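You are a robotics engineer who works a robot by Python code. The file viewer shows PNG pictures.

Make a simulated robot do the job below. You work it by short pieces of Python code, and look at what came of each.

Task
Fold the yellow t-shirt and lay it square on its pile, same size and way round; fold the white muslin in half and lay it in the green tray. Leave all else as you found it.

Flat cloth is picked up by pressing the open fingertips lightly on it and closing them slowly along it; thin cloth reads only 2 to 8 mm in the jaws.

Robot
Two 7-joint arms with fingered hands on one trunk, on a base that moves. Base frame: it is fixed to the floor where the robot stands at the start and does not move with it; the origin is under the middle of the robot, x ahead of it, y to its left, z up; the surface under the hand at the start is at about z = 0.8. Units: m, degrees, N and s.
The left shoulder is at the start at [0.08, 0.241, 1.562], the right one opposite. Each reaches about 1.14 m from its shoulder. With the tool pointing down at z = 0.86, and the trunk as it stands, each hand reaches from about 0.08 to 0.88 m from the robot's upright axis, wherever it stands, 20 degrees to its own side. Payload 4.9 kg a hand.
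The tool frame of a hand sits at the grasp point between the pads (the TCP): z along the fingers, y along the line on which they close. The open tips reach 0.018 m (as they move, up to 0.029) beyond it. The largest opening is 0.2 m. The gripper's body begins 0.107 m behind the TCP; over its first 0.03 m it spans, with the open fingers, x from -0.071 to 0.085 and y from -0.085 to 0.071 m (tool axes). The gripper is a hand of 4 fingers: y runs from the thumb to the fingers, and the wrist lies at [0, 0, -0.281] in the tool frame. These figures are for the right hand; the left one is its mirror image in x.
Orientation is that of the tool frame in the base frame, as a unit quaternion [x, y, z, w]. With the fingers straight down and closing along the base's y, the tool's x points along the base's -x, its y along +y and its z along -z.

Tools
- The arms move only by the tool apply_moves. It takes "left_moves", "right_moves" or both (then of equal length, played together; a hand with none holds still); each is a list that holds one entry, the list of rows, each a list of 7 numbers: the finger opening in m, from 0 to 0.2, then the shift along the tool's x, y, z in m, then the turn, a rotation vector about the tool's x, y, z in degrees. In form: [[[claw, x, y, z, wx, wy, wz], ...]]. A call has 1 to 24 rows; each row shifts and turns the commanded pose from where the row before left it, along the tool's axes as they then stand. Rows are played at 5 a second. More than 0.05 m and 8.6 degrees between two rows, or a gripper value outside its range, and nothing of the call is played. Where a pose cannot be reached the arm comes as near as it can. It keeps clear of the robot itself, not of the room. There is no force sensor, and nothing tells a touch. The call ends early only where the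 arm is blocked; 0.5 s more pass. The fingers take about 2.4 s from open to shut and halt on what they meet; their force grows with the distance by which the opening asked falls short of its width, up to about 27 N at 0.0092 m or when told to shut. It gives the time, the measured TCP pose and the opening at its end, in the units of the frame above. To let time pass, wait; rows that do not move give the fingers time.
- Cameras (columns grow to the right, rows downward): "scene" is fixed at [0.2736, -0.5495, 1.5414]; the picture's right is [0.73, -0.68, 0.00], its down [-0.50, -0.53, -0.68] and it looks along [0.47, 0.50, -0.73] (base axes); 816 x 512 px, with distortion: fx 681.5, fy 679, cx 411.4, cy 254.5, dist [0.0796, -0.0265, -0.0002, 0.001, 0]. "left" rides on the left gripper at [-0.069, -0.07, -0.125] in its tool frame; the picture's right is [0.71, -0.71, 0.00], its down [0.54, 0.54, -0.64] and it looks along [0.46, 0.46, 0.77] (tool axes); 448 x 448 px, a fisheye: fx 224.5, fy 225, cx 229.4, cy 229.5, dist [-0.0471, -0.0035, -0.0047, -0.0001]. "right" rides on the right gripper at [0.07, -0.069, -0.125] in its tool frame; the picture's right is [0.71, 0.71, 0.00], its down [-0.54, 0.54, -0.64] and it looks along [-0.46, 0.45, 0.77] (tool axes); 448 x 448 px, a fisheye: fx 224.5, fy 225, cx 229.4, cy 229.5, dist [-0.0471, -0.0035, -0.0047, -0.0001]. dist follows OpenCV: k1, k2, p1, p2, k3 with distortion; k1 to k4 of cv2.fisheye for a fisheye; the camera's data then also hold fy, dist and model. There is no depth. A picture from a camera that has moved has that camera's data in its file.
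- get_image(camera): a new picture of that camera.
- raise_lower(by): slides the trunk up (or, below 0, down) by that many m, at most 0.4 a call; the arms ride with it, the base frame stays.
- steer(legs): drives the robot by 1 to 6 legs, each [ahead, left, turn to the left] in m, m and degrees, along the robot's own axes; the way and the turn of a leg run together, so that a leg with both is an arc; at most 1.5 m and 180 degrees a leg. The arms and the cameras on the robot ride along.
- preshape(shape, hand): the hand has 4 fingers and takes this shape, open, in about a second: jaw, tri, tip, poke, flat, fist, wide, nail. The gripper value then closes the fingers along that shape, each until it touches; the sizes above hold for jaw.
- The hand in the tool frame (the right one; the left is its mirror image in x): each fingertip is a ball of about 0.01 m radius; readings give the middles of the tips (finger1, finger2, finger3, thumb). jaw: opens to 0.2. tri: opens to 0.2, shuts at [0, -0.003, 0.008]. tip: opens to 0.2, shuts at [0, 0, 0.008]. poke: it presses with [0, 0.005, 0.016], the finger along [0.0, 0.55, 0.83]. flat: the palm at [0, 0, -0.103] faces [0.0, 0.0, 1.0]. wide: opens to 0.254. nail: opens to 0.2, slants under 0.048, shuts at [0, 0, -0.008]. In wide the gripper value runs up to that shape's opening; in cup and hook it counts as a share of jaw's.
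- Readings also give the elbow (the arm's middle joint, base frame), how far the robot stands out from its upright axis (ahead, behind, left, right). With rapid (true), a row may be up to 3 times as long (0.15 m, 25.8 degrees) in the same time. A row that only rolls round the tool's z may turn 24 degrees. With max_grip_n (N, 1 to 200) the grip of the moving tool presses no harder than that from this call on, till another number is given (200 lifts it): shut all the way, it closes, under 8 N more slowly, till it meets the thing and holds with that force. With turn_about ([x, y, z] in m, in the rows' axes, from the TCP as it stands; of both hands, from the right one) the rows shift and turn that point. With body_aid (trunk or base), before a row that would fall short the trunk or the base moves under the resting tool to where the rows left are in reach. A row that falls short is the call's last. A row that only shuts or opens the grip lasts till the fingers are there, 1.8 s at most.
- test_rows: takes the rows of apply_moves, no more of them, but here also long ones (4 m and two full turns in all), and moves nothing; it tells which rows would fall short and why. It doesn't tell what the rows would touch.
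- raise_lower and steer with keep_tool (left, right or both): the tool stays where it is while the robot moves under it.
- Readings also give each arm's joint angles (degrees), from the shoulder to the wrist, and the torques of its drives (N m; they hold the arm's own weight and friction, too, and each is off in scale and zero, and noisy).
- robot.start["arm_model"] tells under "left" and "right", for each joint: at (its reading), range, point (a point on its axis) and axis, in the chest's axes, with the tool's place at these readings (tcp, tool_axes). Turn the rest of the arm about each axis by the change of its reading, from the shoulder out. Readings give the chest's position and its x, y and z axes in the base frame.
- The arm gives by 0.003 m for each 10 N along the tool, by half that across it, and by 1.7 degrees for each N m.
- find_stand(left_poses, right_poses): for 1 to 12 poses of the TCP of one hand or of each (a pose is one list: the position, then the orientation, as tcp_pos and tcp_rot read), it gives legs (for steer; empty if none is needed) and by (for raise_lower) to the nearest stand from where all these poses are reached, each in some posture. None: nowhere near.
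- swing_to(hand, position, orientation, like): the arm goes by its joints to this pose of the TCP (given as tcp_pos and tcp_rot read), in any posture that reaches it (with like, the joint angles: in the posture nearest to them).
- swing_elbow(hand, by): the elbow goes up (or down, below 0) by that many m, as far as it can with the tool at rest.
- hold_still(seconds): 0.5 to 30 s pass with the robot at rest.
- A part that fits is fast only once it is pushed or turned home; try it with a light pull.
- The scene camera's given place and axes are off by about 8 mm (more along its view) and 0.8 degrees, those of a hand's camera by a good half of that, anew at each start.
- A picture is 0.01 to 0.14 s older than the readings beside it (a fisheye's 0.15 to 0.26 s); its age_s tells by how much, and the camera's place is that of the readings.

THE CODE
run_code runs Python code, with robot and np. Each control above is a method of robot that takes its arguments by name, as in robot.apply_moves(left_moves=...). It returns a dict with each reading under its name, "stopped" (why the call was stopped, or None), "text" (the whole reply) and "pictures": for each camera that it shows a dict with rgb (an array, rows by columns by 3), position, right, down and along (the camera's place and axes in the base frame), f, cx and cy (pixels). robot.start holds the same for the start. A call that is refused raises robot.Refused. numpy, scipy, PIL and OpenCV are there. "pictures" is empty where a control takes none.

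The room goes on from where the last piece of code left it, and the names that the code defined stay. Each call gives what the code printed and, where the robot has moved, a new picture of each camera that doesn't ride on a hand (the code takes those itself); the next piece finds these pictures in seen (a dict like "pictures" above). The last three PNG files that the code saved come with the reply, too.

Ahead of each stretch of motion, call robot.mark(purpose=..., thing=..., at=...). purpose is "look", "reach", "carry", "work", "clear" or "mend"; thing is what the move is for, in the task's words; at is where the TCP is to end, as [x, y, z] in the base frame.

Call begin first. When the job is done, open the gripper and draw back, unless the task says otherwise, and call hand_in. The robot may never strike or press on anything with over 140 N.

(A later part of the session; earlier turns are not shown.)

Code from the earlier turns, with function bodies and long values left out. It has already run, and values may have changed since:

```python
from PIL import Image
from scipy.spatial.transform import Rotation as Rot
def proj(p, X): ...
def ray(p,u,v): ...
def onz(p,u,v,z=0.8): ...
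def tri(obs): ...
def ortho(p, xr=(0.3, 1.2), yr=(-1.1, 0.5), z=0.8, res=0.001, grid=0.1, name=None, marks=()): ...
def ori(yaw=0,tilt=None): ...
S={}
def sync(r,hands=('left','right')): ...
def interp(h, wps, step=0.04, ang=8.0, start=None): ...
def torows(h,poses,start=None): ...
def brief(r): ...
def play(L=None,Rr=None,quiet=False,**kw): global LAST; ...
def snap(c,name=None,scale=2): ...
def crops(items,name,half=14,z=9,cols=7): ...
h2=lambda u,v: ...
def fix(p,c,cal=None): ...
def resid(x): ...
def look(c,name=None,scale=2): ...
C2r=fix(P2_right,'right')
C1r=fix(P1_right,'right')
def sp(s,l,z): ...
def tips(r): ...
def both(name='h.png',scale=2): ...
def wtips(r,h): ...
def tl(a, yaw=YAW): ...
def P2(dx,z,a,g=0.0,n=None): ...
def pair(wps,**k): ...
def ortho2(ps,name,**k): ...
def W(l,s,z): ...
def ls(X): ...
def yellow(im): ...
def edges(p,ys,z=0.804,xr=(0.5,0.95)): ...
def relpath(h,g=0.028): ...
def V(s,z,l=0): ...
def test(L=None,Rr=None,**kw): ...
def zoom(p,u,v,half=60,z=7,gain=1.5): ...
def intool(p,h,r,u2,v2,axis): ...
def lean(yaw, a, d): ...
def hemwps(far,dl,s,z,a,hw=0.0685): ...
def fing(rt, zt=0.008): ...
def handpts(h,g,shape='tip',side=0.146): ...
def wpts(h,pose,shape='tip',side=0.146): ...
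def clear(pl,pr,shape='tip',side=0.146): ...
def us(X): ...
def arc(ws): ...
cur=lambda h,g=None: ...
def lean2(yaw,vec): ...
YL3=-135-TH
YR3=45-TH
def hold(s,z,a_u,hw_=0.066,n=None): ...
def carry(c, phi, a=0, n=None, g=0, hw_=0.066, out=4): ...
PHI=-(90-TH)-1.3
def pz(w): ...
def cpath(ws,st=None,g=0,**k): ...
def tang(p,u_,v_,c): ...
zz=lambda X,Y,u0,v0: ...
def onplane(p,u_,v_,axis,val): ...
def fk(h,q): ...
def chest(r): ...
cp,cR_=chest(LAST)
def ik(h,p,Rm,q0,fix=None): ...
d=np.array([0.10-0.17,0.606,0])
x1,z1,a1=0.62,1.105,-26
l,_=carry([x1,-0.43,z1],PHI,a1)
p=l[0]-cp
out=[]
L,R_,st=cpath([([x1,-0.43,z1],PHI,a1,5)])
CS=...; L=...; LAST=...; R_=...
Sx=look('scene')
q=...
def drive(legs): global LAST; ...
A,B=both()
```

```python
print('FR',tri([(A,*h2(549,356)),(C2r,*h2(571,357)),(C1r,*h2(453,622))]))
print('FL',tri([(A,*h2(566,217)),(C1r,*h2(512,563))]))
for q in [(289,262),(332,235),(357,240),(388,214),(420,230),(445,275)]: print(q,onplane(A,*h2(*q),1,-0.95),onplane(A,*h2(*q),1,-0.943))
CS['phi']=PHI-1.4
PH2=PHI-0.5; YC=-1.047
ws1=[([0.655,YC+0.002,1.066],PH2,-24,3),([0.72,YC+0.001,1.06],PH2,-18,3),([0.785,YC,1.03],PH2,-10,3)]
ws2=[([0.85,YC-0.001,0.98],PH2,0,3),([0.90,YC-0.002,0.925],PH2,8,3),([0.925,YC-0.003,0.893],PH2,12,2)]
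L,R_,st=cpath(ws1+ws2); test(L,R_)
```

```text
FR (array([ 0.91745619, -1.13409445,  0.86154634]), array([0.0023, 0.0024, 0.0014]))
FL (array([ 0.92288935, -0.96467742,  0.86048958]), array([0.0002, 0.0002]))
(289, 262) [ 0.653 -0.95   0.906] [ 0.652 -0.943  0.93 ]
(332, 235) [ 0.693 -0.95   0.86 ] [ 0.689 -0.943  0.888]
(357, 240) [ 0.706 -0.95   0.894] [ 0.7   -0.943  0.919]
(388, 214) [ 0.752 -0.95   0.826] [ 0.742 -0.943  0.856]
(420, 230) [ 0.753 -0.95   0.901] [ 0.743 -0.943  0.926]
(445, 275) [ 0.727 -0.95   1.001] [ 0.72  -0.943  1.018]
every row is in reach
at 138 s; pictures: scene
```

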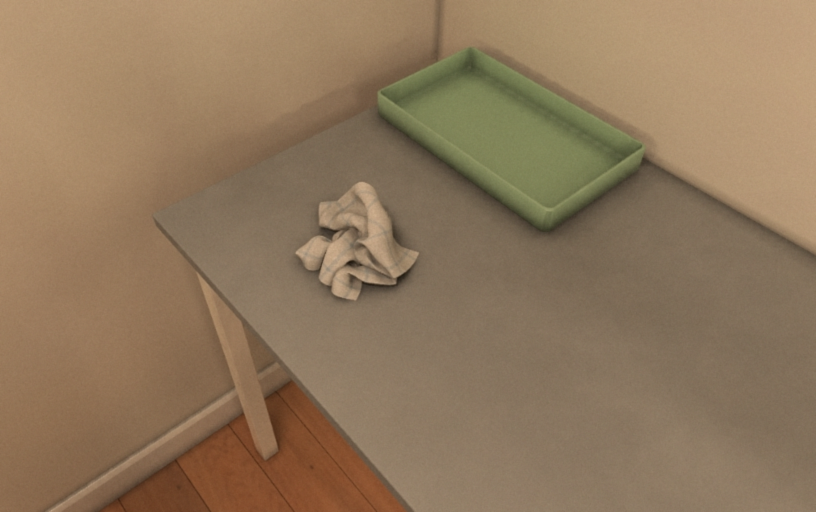

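```python
ws1=[([0.652,-1.039,1.100],PH2-0.5,-25,2),([0.646,-1.040,1.082],PH2,-24,1),([0.665,-1.041,1.068],PH2,-23,1),([0.725,-1.041,1.062],PH2,-17,3),([0.785,-1.043,1.032],PH2,-10,4)]
L,R_,st=cpath(ws1)
if test(L,R_):
    r=play(L,R_); CS=st
    A,B=both()
    ortho2([A,B],'o1.png',xr=(0.6,1.05),yr=(-1.3,-0.8),z=0.87,res=0.0006,grid=0.05)
```

```text
every row is in reach
t=140.4 stopped=None base=[0.1541, -1.0364, -1.9] trunk=[-0.58, 0.26]
 left: [0.7887, -0.9759, 1.0332] err=[0.0036 0.0011 0.0012] 0.1deg gap=0.0233 q=[33.0, 21.9, -60.7, 108.4, 18.4, -107.0, -99.8]
 right: [0.7872, -1.107, 1.0316] err=[ 0.0023  0.002  -0.0004] 0.4deg gap=0.0256 q=[40.3, 48.2, -90.8, 106.5, 42.2, -91.8, 16.9]
at 142 s; pictures: scene, h.png, o1.png
```

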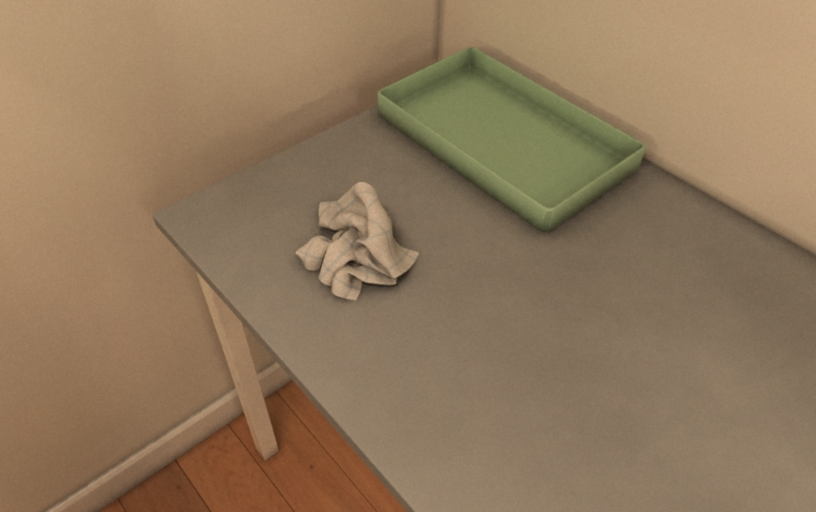

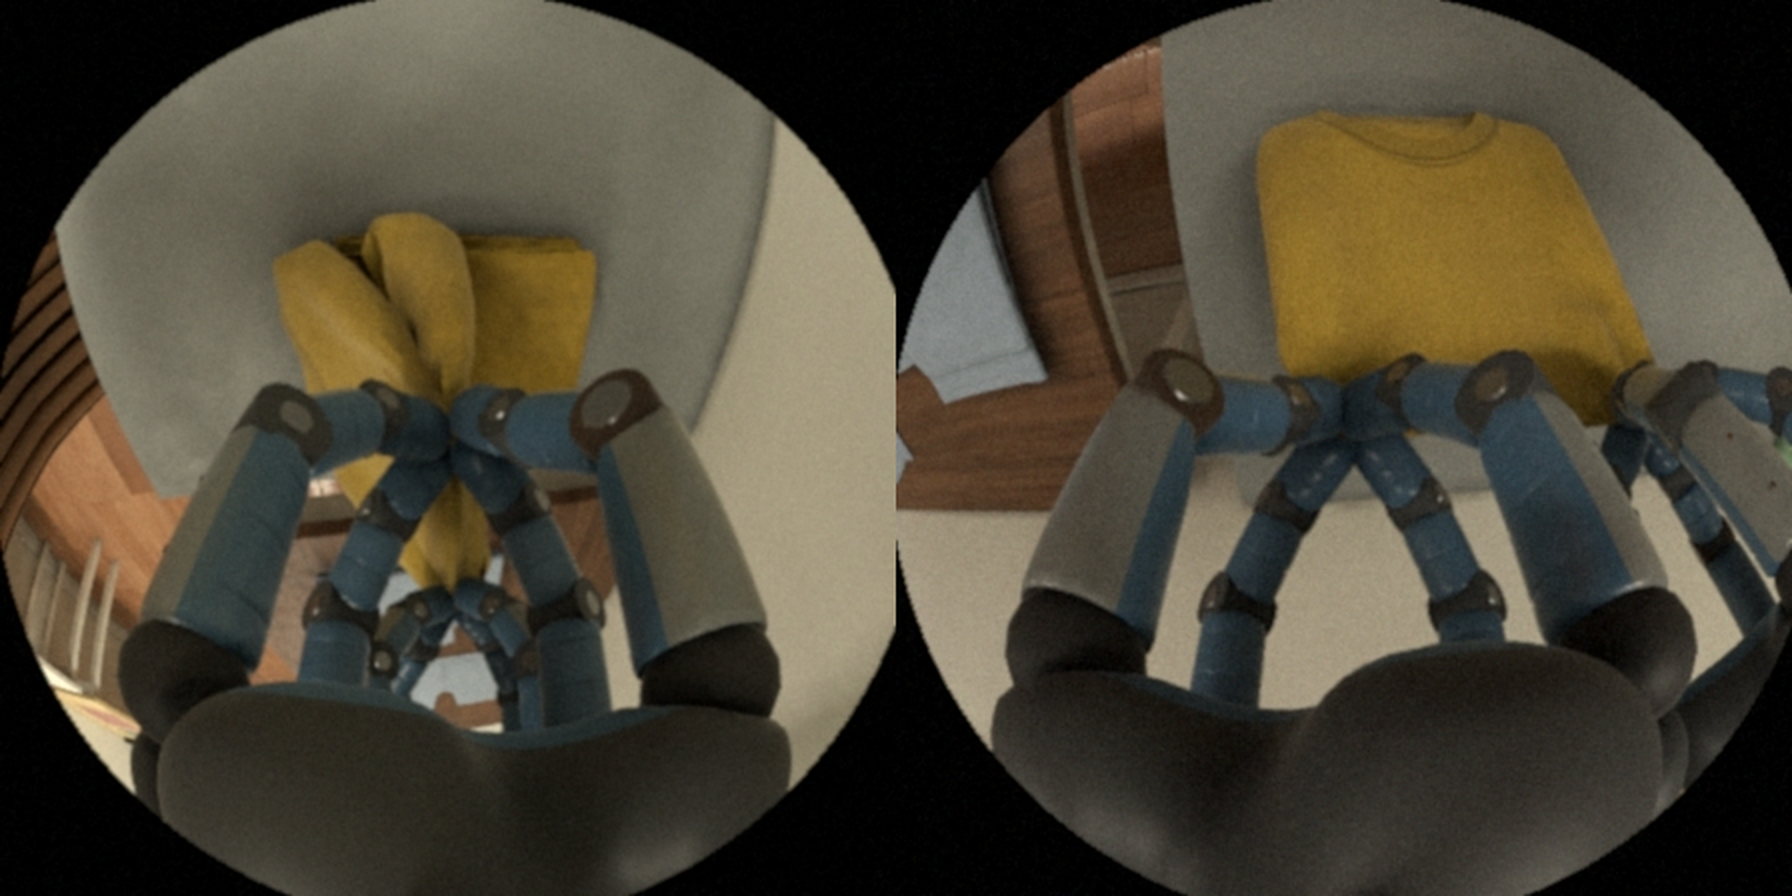

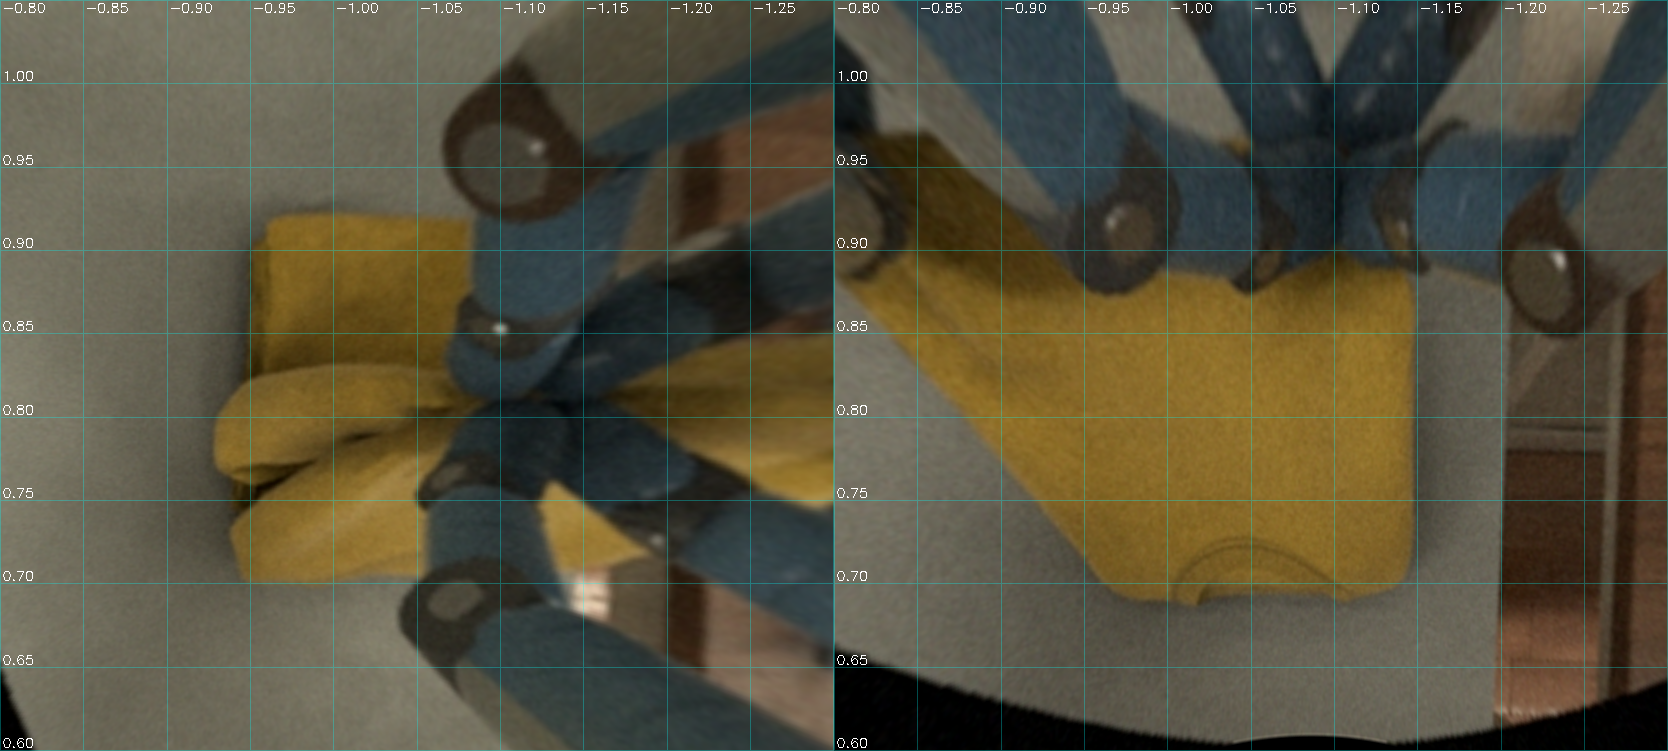

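```python
A=look('left');B=look('right')
Image.fromarray(np.hstack([zoom(A,205,160,half=84,z=5),zoom(B,262,130,half=105,z=4)])).save('c.png')
print(A['position'],B['position'])
Aprev=A;Bprev=B
```

```text
[ 0.77247342 -0.87011354  1.14986261] [ 0.67149288 -1.11141678  1.13958012]
at 146 s; pictures: c.png
```

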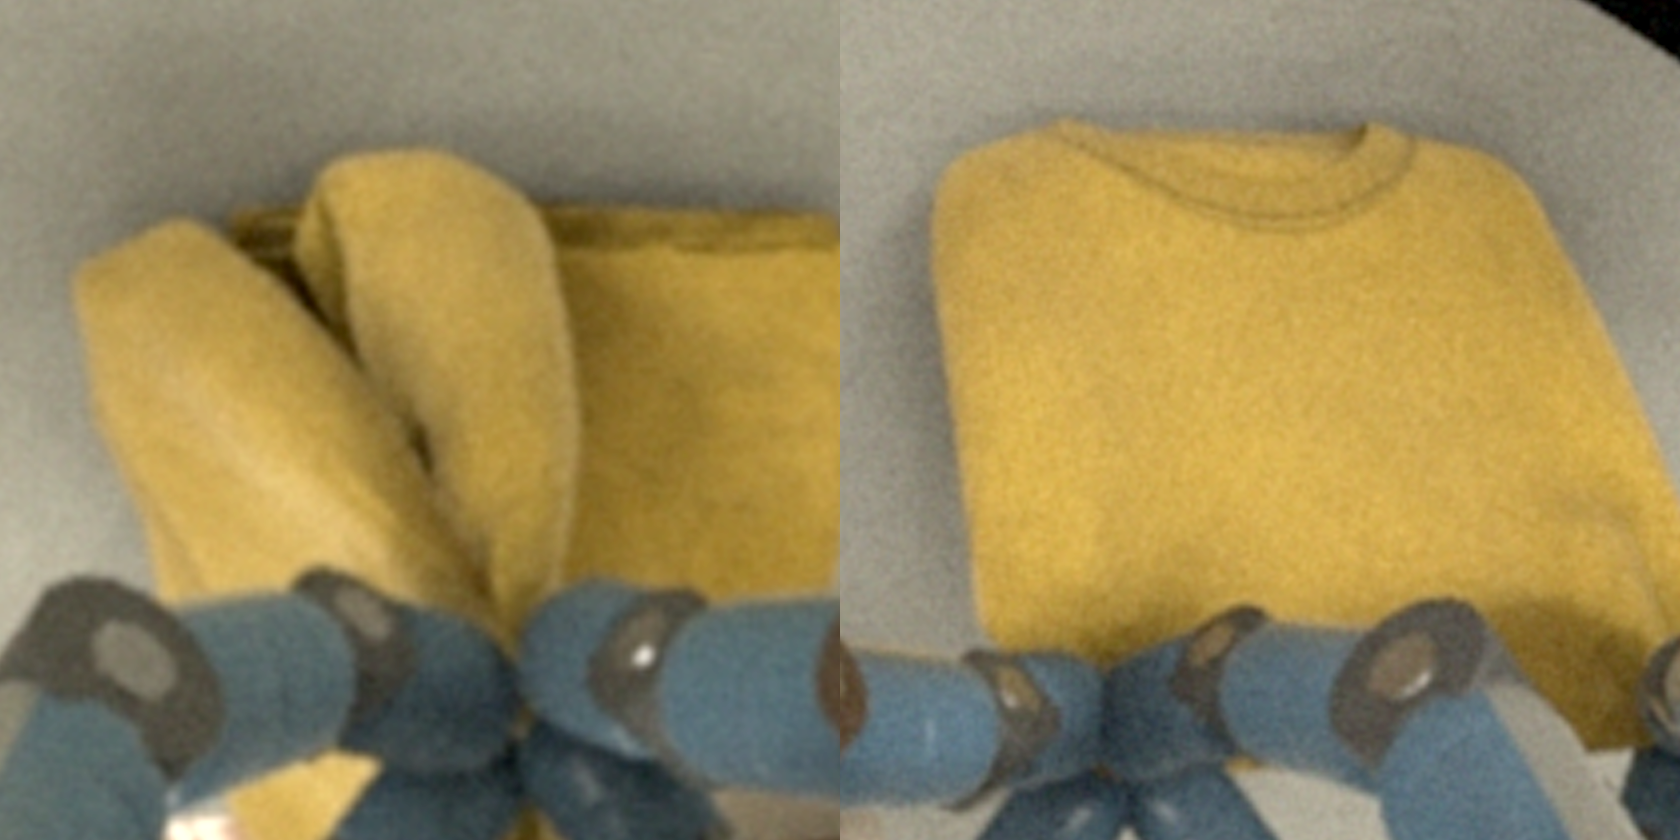

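```python
ws2=[([0.848,-1.056,0.985],PH2,0,4),([0.893,-1.056,0.935],PH2,7,4)]
L,R_,st=cpath(ws2)
if test(L,R_):
    r=play(L,R_); CS=st
    A,B=both()
    ortho2([A,B],'o1.png',xr=(0.6,1.05),yr=(-1.3,-0.8),z=0.878,res=0.0006,grid=0.05)
```

```text
every row is in reach
t=147.8 stopped=None base=[0.1541, -1.0364, -1.9] trunk=[-0.58, 0.26]
 left: [0.8963, -0.9895, 0.9366] err=[0.0032 0.0005 0.0016] 0.4deg gap=0.0231 q=[12.6, 41.6, -50.4, 62.1, 37.7, -95.1, -104.5]
 right: [0.8956, -1.1195, 0.9343] err=[ 0.0027  0.0025 -0.0007] 0.3deg gap=0.0256 q=[18.7, 53.5, -77.8, 60.2, 60.4, -84.0, -5.8]
at 149 s; pictures: scene, h.png, o1.png
```

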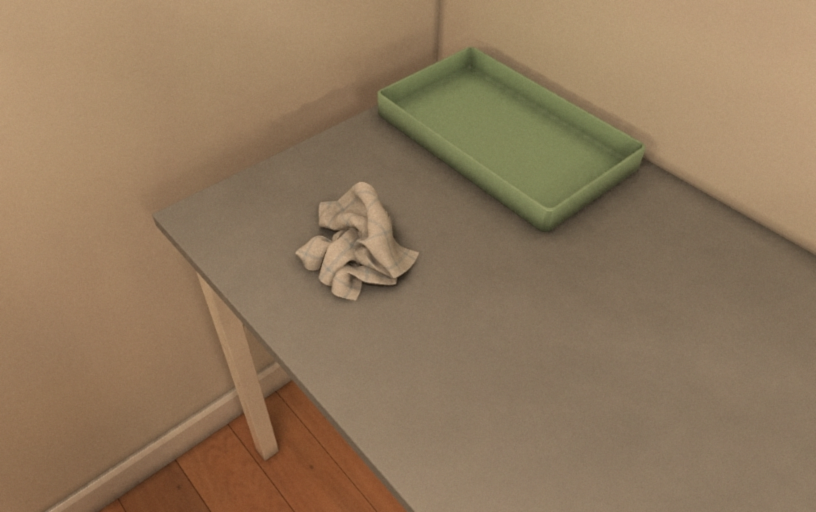

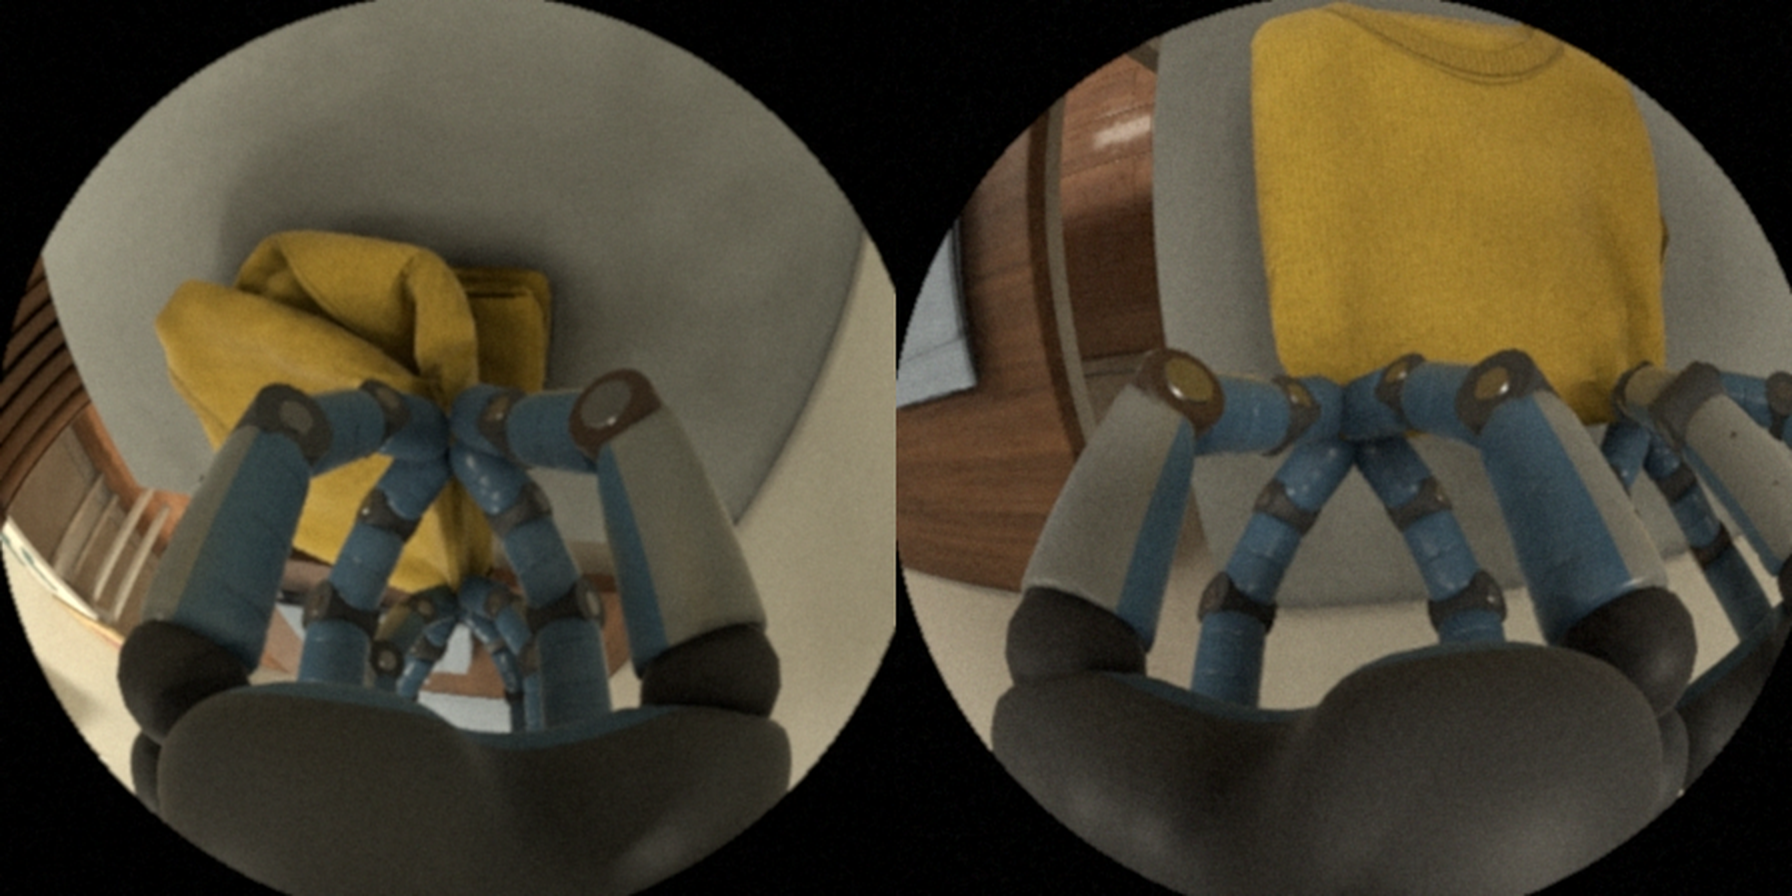

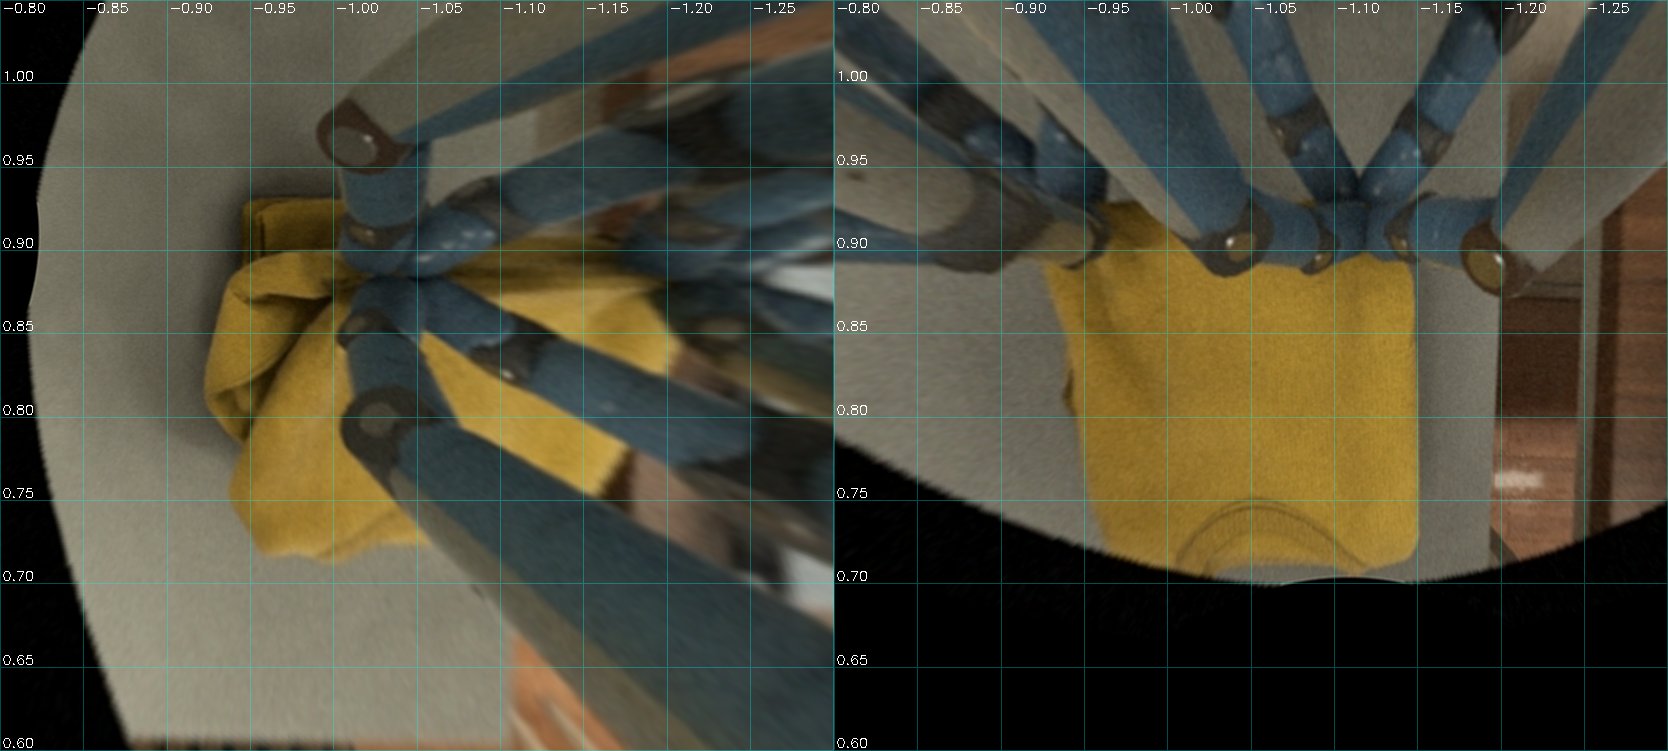

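```python
ws3=[([0.915,-1.053,0.908],PH2,10,3),([0.926,-1.052,0.893],PH2,12,2)]
L,R_,st=cpath(ws3)
if test(L,R_):
    r=play(L,R_); CS=st; tips(r)
    A,B=both()
    ortho2([A,B],'o1.png',xr=(0.6,1.05),yr=(-1.3,-0.8),z=0.872,res=0.0006,grid=0.05)
```

```text
every row is in reach
t=152.5 stopped=None base=[0.154, -1.0364, -1.9] trunk=[-0.58, 0.26]
 left: [0.9309, -0.9854, 0.8936] err=[0.0048 0.0006 0.0006] 0.3deg gap=0.0231 q=[0.1, 52.4, -46.2, 29.4, 44.3, -84.6, -115.1]
 right: [0.9325, -1.1148, 0.8907] err=[ 0.0066  0.0032 -0.0023] 0.6deg gap=0.0254 q=[-3.6, 59.7, -69.1, 17.3, 69.8, -76.8, -26.6]
left tips [[-0.0099, 0.0024, 0.0019], [-0.0003, 0.0111, 0.0023], [0.0102, -0.0039, 0.0028], [0.0, -0.0139, 0.0042]] tau [2.05, 25.63, 5.37, 6.72, -0.28, -0.5, -0.21]
right tips [[0.0103, -0.0043, 0.0012], [0.0017, 0.0134, 0.0032], [-0.0109, 0.0011, 0.0019], [0.0001, -0.0128, 0.0037]] tau [-0.29, 37.01, 2.38, 3.95, -0.25, -0.49, 0.03]
at 154 s; pictures: scene, h.png, o1.png
```

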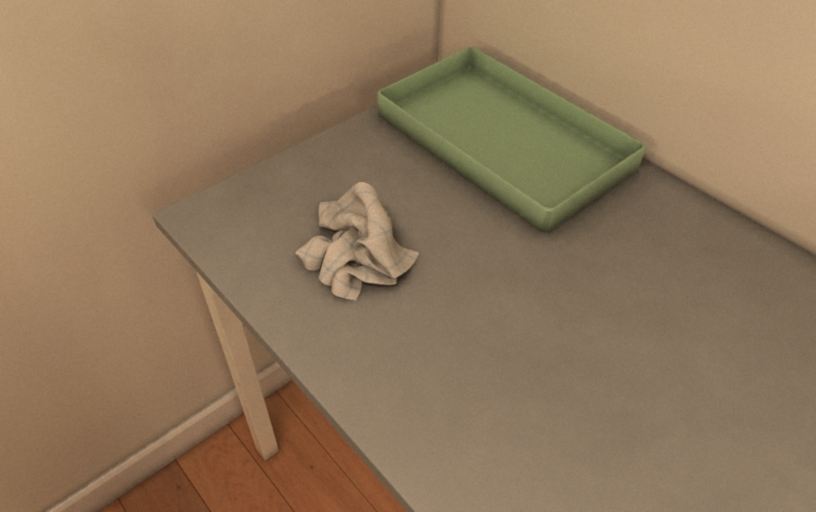

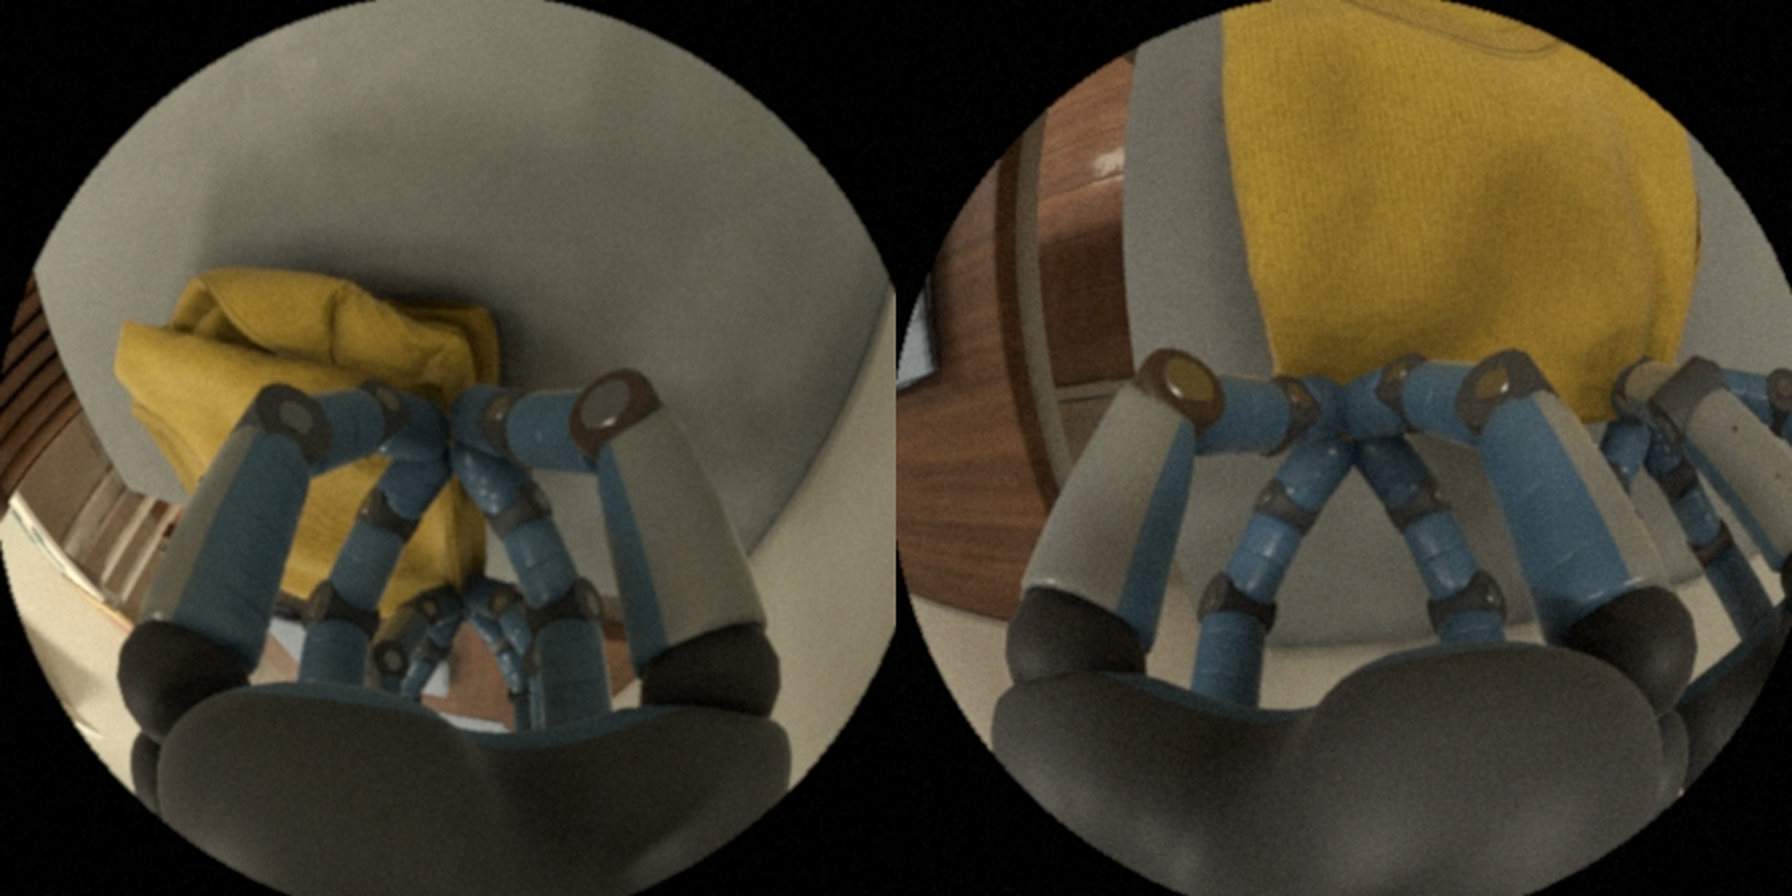

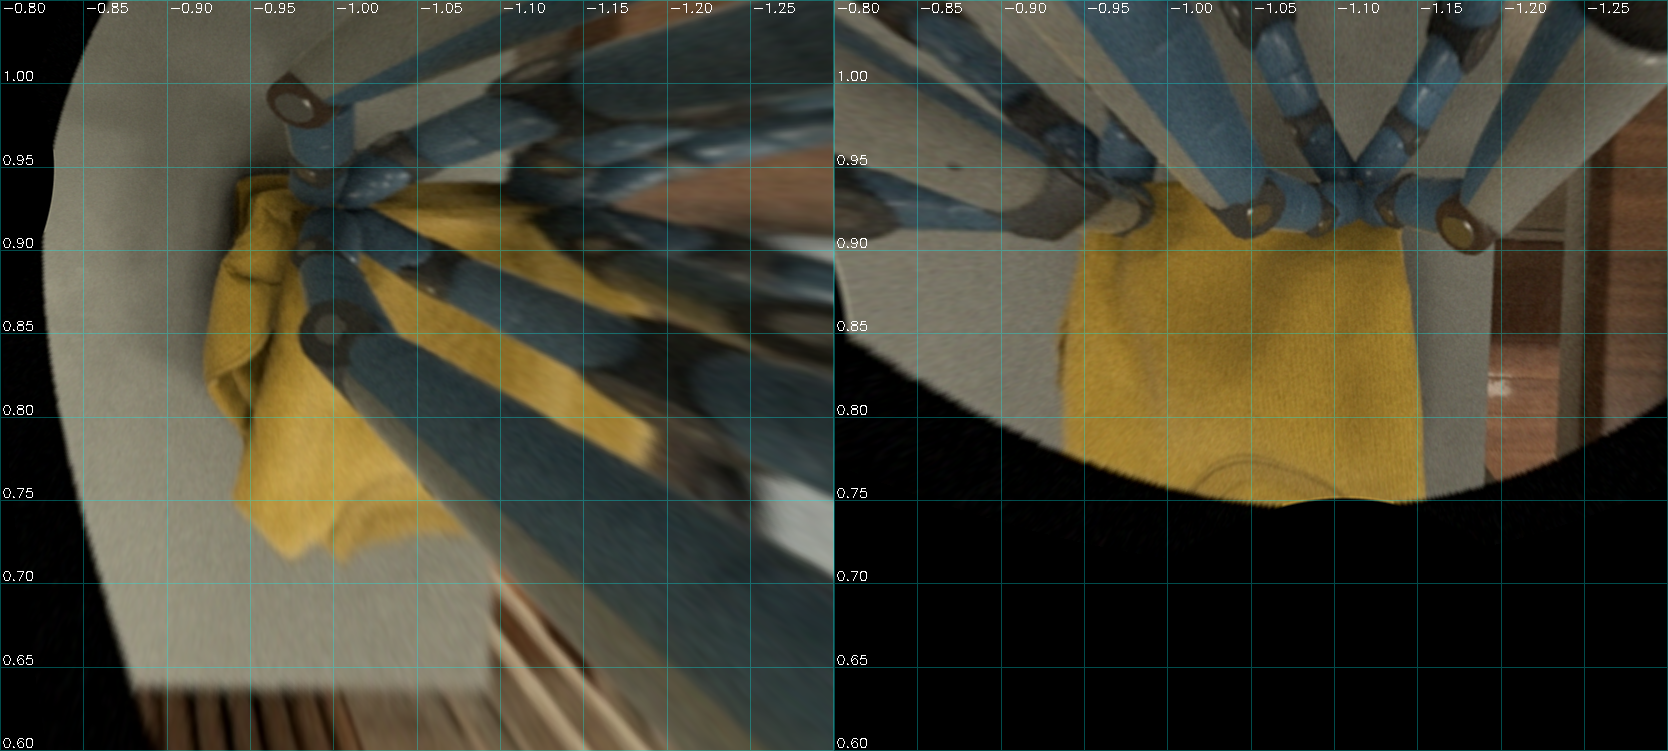

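```python
robot.mark(purpose='clear',thing='yellow t-shirt',at=[0.85,-0.93,1.02])
pL,pR=S['left']['p'].copy(),S['right']['p'].copy()
pl=interp('left',[(pL+[-0.002,0,0.003],None,0.032,3),(pL+[-0.002,0.003,0.035],None,0.036,2),([0.85,-0.945,1.02],ori(YL3+PH2),0.04,5)])
pr=interp('right',[(pR+[-0.002,0,0.003],None,0.032,3),(pR+[-0.002,-0.003,0.035],None,0.036,2),([0.86,-1.14,1.02],ori(YR3+PH2),0.04,5)])
print(clear(pl,pr,shape='jaw'))
if test(pl,pr):
    r=play(pl,pr)
    A,B=both()
    ortho2([A,B],'o1.png',xr=(0.63,1.0),yr=(-1.23,-0.87),z=0.872,res=0.00045,grid=0.05)
    A_top,B_top=A,B; print(A['position'],B['position'])
```

```text
[0.031 0.026 0.021 0.024 0.026 0.036 0.046 0.057 0.067 0.077]
every row is in reach
t=158.1 stopped=None base=[0.154, -1.0364, -1.9] trunk=[-0.58, 0.26]
 left: [0.8521, -0.9446, 1.0222] err=[0.0021 0.0004 0.0022] 0.3deg gap=0.0376 q=[25.1, 35.2, -55.7, 89.4, 29.9, -108.4, -99.7]
 right: [0.8612, -1.1391, 1.0197] err=[ 0.0012  0.0009 -0.0003] 0.3deg gap=0.0389 q=[29.9, 55.2, -83.5, 84.9, 54.7, -92.2, 7.0]
[ 0.85844934 -0.84825319  1.14731083] [ 0.76659417 -1.13612494  1.14618112]
at 158 s; pictures: scene, h.png, o1.png
```

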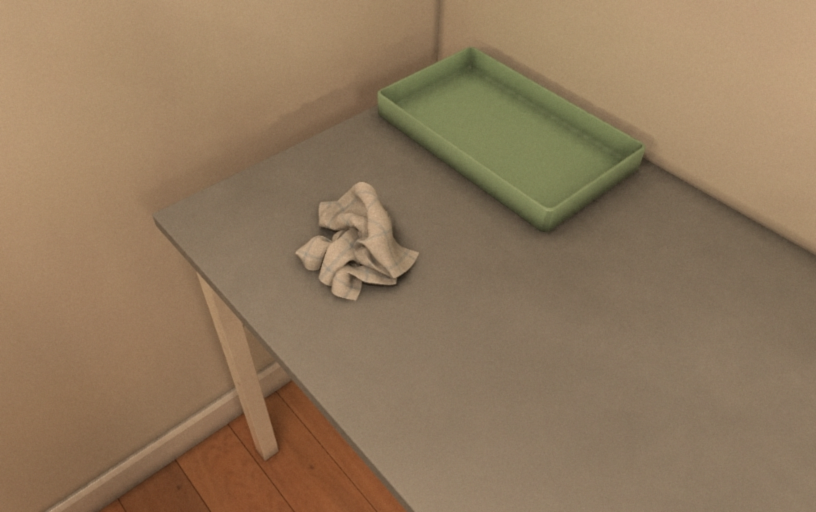

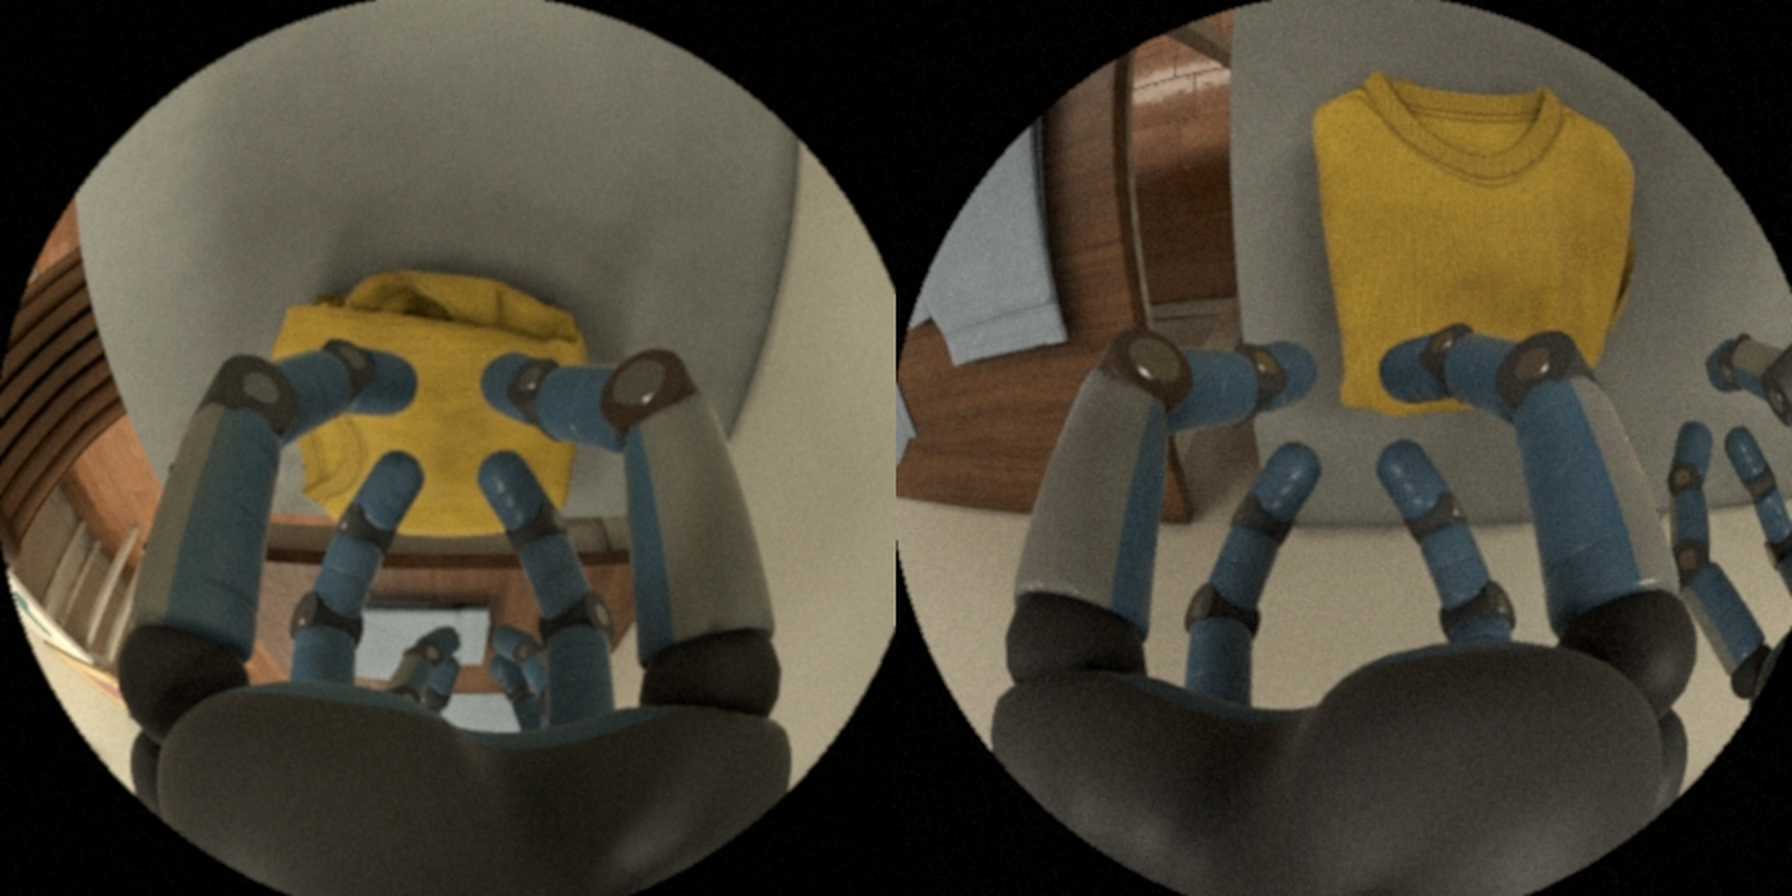

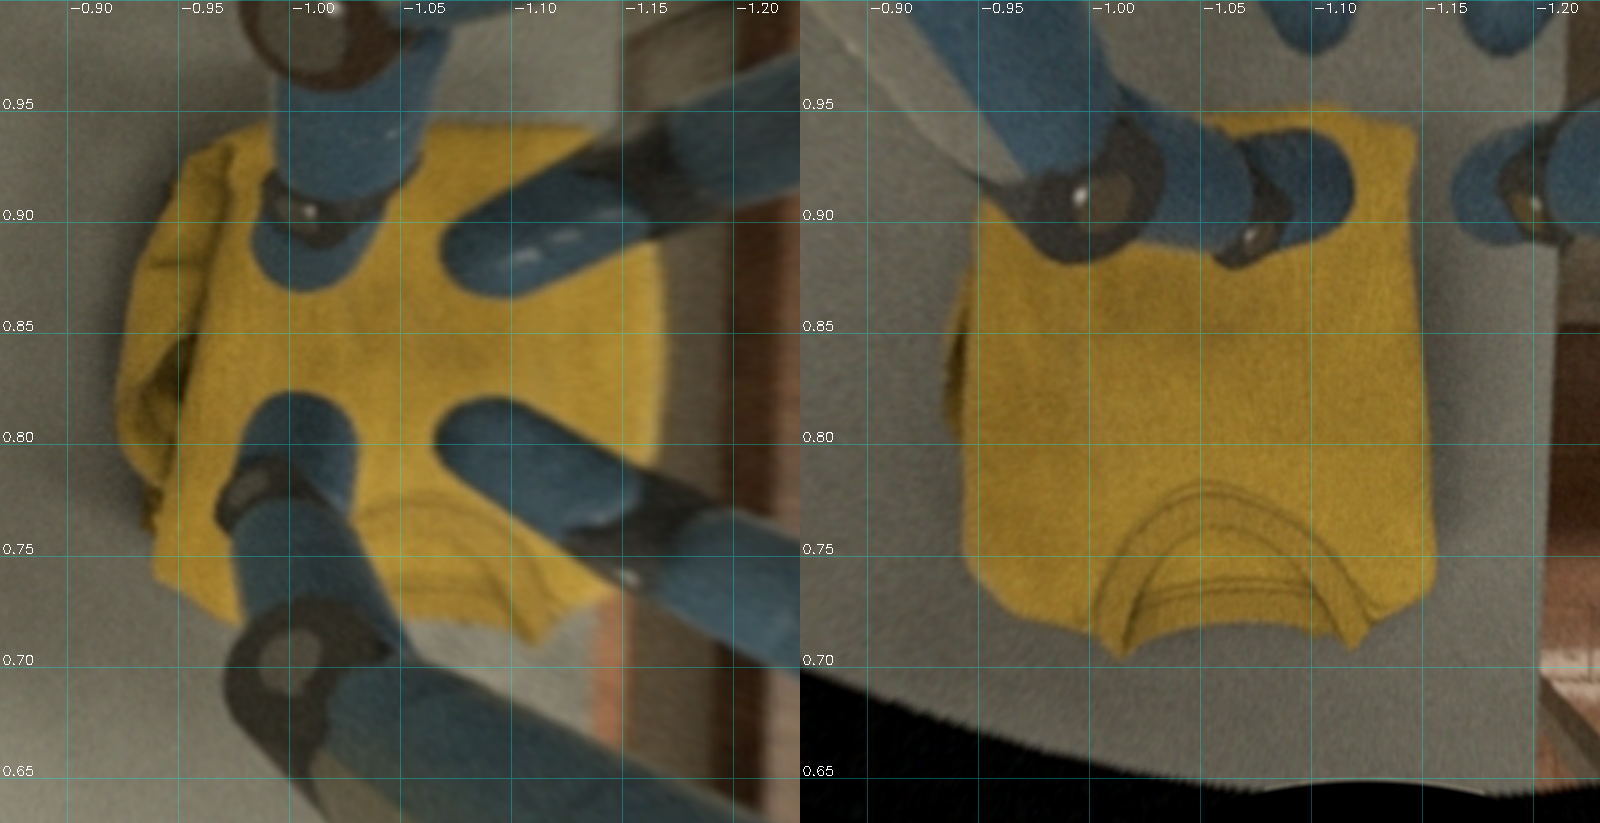

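```python
YL4=YL3+PH2; YR4=YR3+PH2; print(YL4,YR4)
ey=np.array([0,1.,0])
def tipsof(h,pose):
    rt=pose[2]/2+0.01; m=1 if h=='right' else -1
    return pose[1].apply(np.array([[m*rt,0,.008],[0,rt,.008],[-m*rt,0,.008],[0,-rt,.008]]))+pose[0]
def bylow(h,mid,R,g):
    # TCP pose that puts the middle of the two lowest tips at mid
    T=tipsof(h,(np.zeros(3),R,g)); lo=T[np.argsort(T[:,2])[:2]].mean(0); return (np.array(mid,float)-lo,R,g)
RLt=lean(YL4,42,ey); RRt=lean(YR4,35,-ey)
wL=bylow('left',[0.83,-0.875,0.868],RLt,0.09); wR=bylow('right',[0.79,-1.19,0.885],RRt,0.10)
print(np.round(tipsof('left',wL),3),np.round(tipsof('right',wR),3))
robot.mark(purpose='mend',thing='yellow t-shirt',at=[float(x) for x in wL[0]])
pl=interp('left',[(wL[0]+[0,0.005,0.06],lean(YL4,32,ey),0.09,5),(*wL,3)])
pr=interp('right',[(wR[0]+[0,-0.005,0.05],lean(YR4,27,-ey),0.10,5),(*wR,3)])
print(clear(pl,pr,shape='jaw'))
if test(pl,pr):
    r=play(pl,pr)
    A,B=both()
    Image.fromarray(np.hstack([zoom(A,225,190,half=140,z=3),zoom(B,260,170,half=140,z=3)])).save('c.png')
    print(A['position'],B['position'])
```

```text
-226.8 -46.8
[[ 0.791 -0.874  0.867]
 [ 0.789 -0.932  0.919]
 [ 0.866 -0.934  0.921]
 [ 0.869 -0.876  0.869]] [[ 0.75  -1.119  0.934]
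 [ 0.835 -1.122  0.933]
 [ 0.832 -1.191  0.884]
 [ 0.748 -1.189  0.886]]
[0.098 0.121 0.146 0.163 0.175 0.173 0.172 0.17 ]
every row is in reach
t=160.7 stopped=None base=[0.154, -1.0364, -1.9] trunk=[-0.58, 0.26]
 left: [0.8317, -0.8982, 0.9011] err=[0.0029 0.0003 0.0011] 0.3deg gap=0.0884 q=[39.9, 21.8, -43.4, 72.9, 57.0, -87.4, -135.3]
 right: [0.793, -1.1591, 0.9148] err=[ 0.0017  0.0008 -0.0011] 0.3deg gap=0.0995 q=[55.0, 35.1, -84.7, 83.2, 68.1, -73.8, -24.0]
[ 0.8379506  -0.74246296  0.92829414] [ 0.69859655 -1.2290192   1.0203773 ]
at 161 s; pictures: scene, h.png, c.png
```

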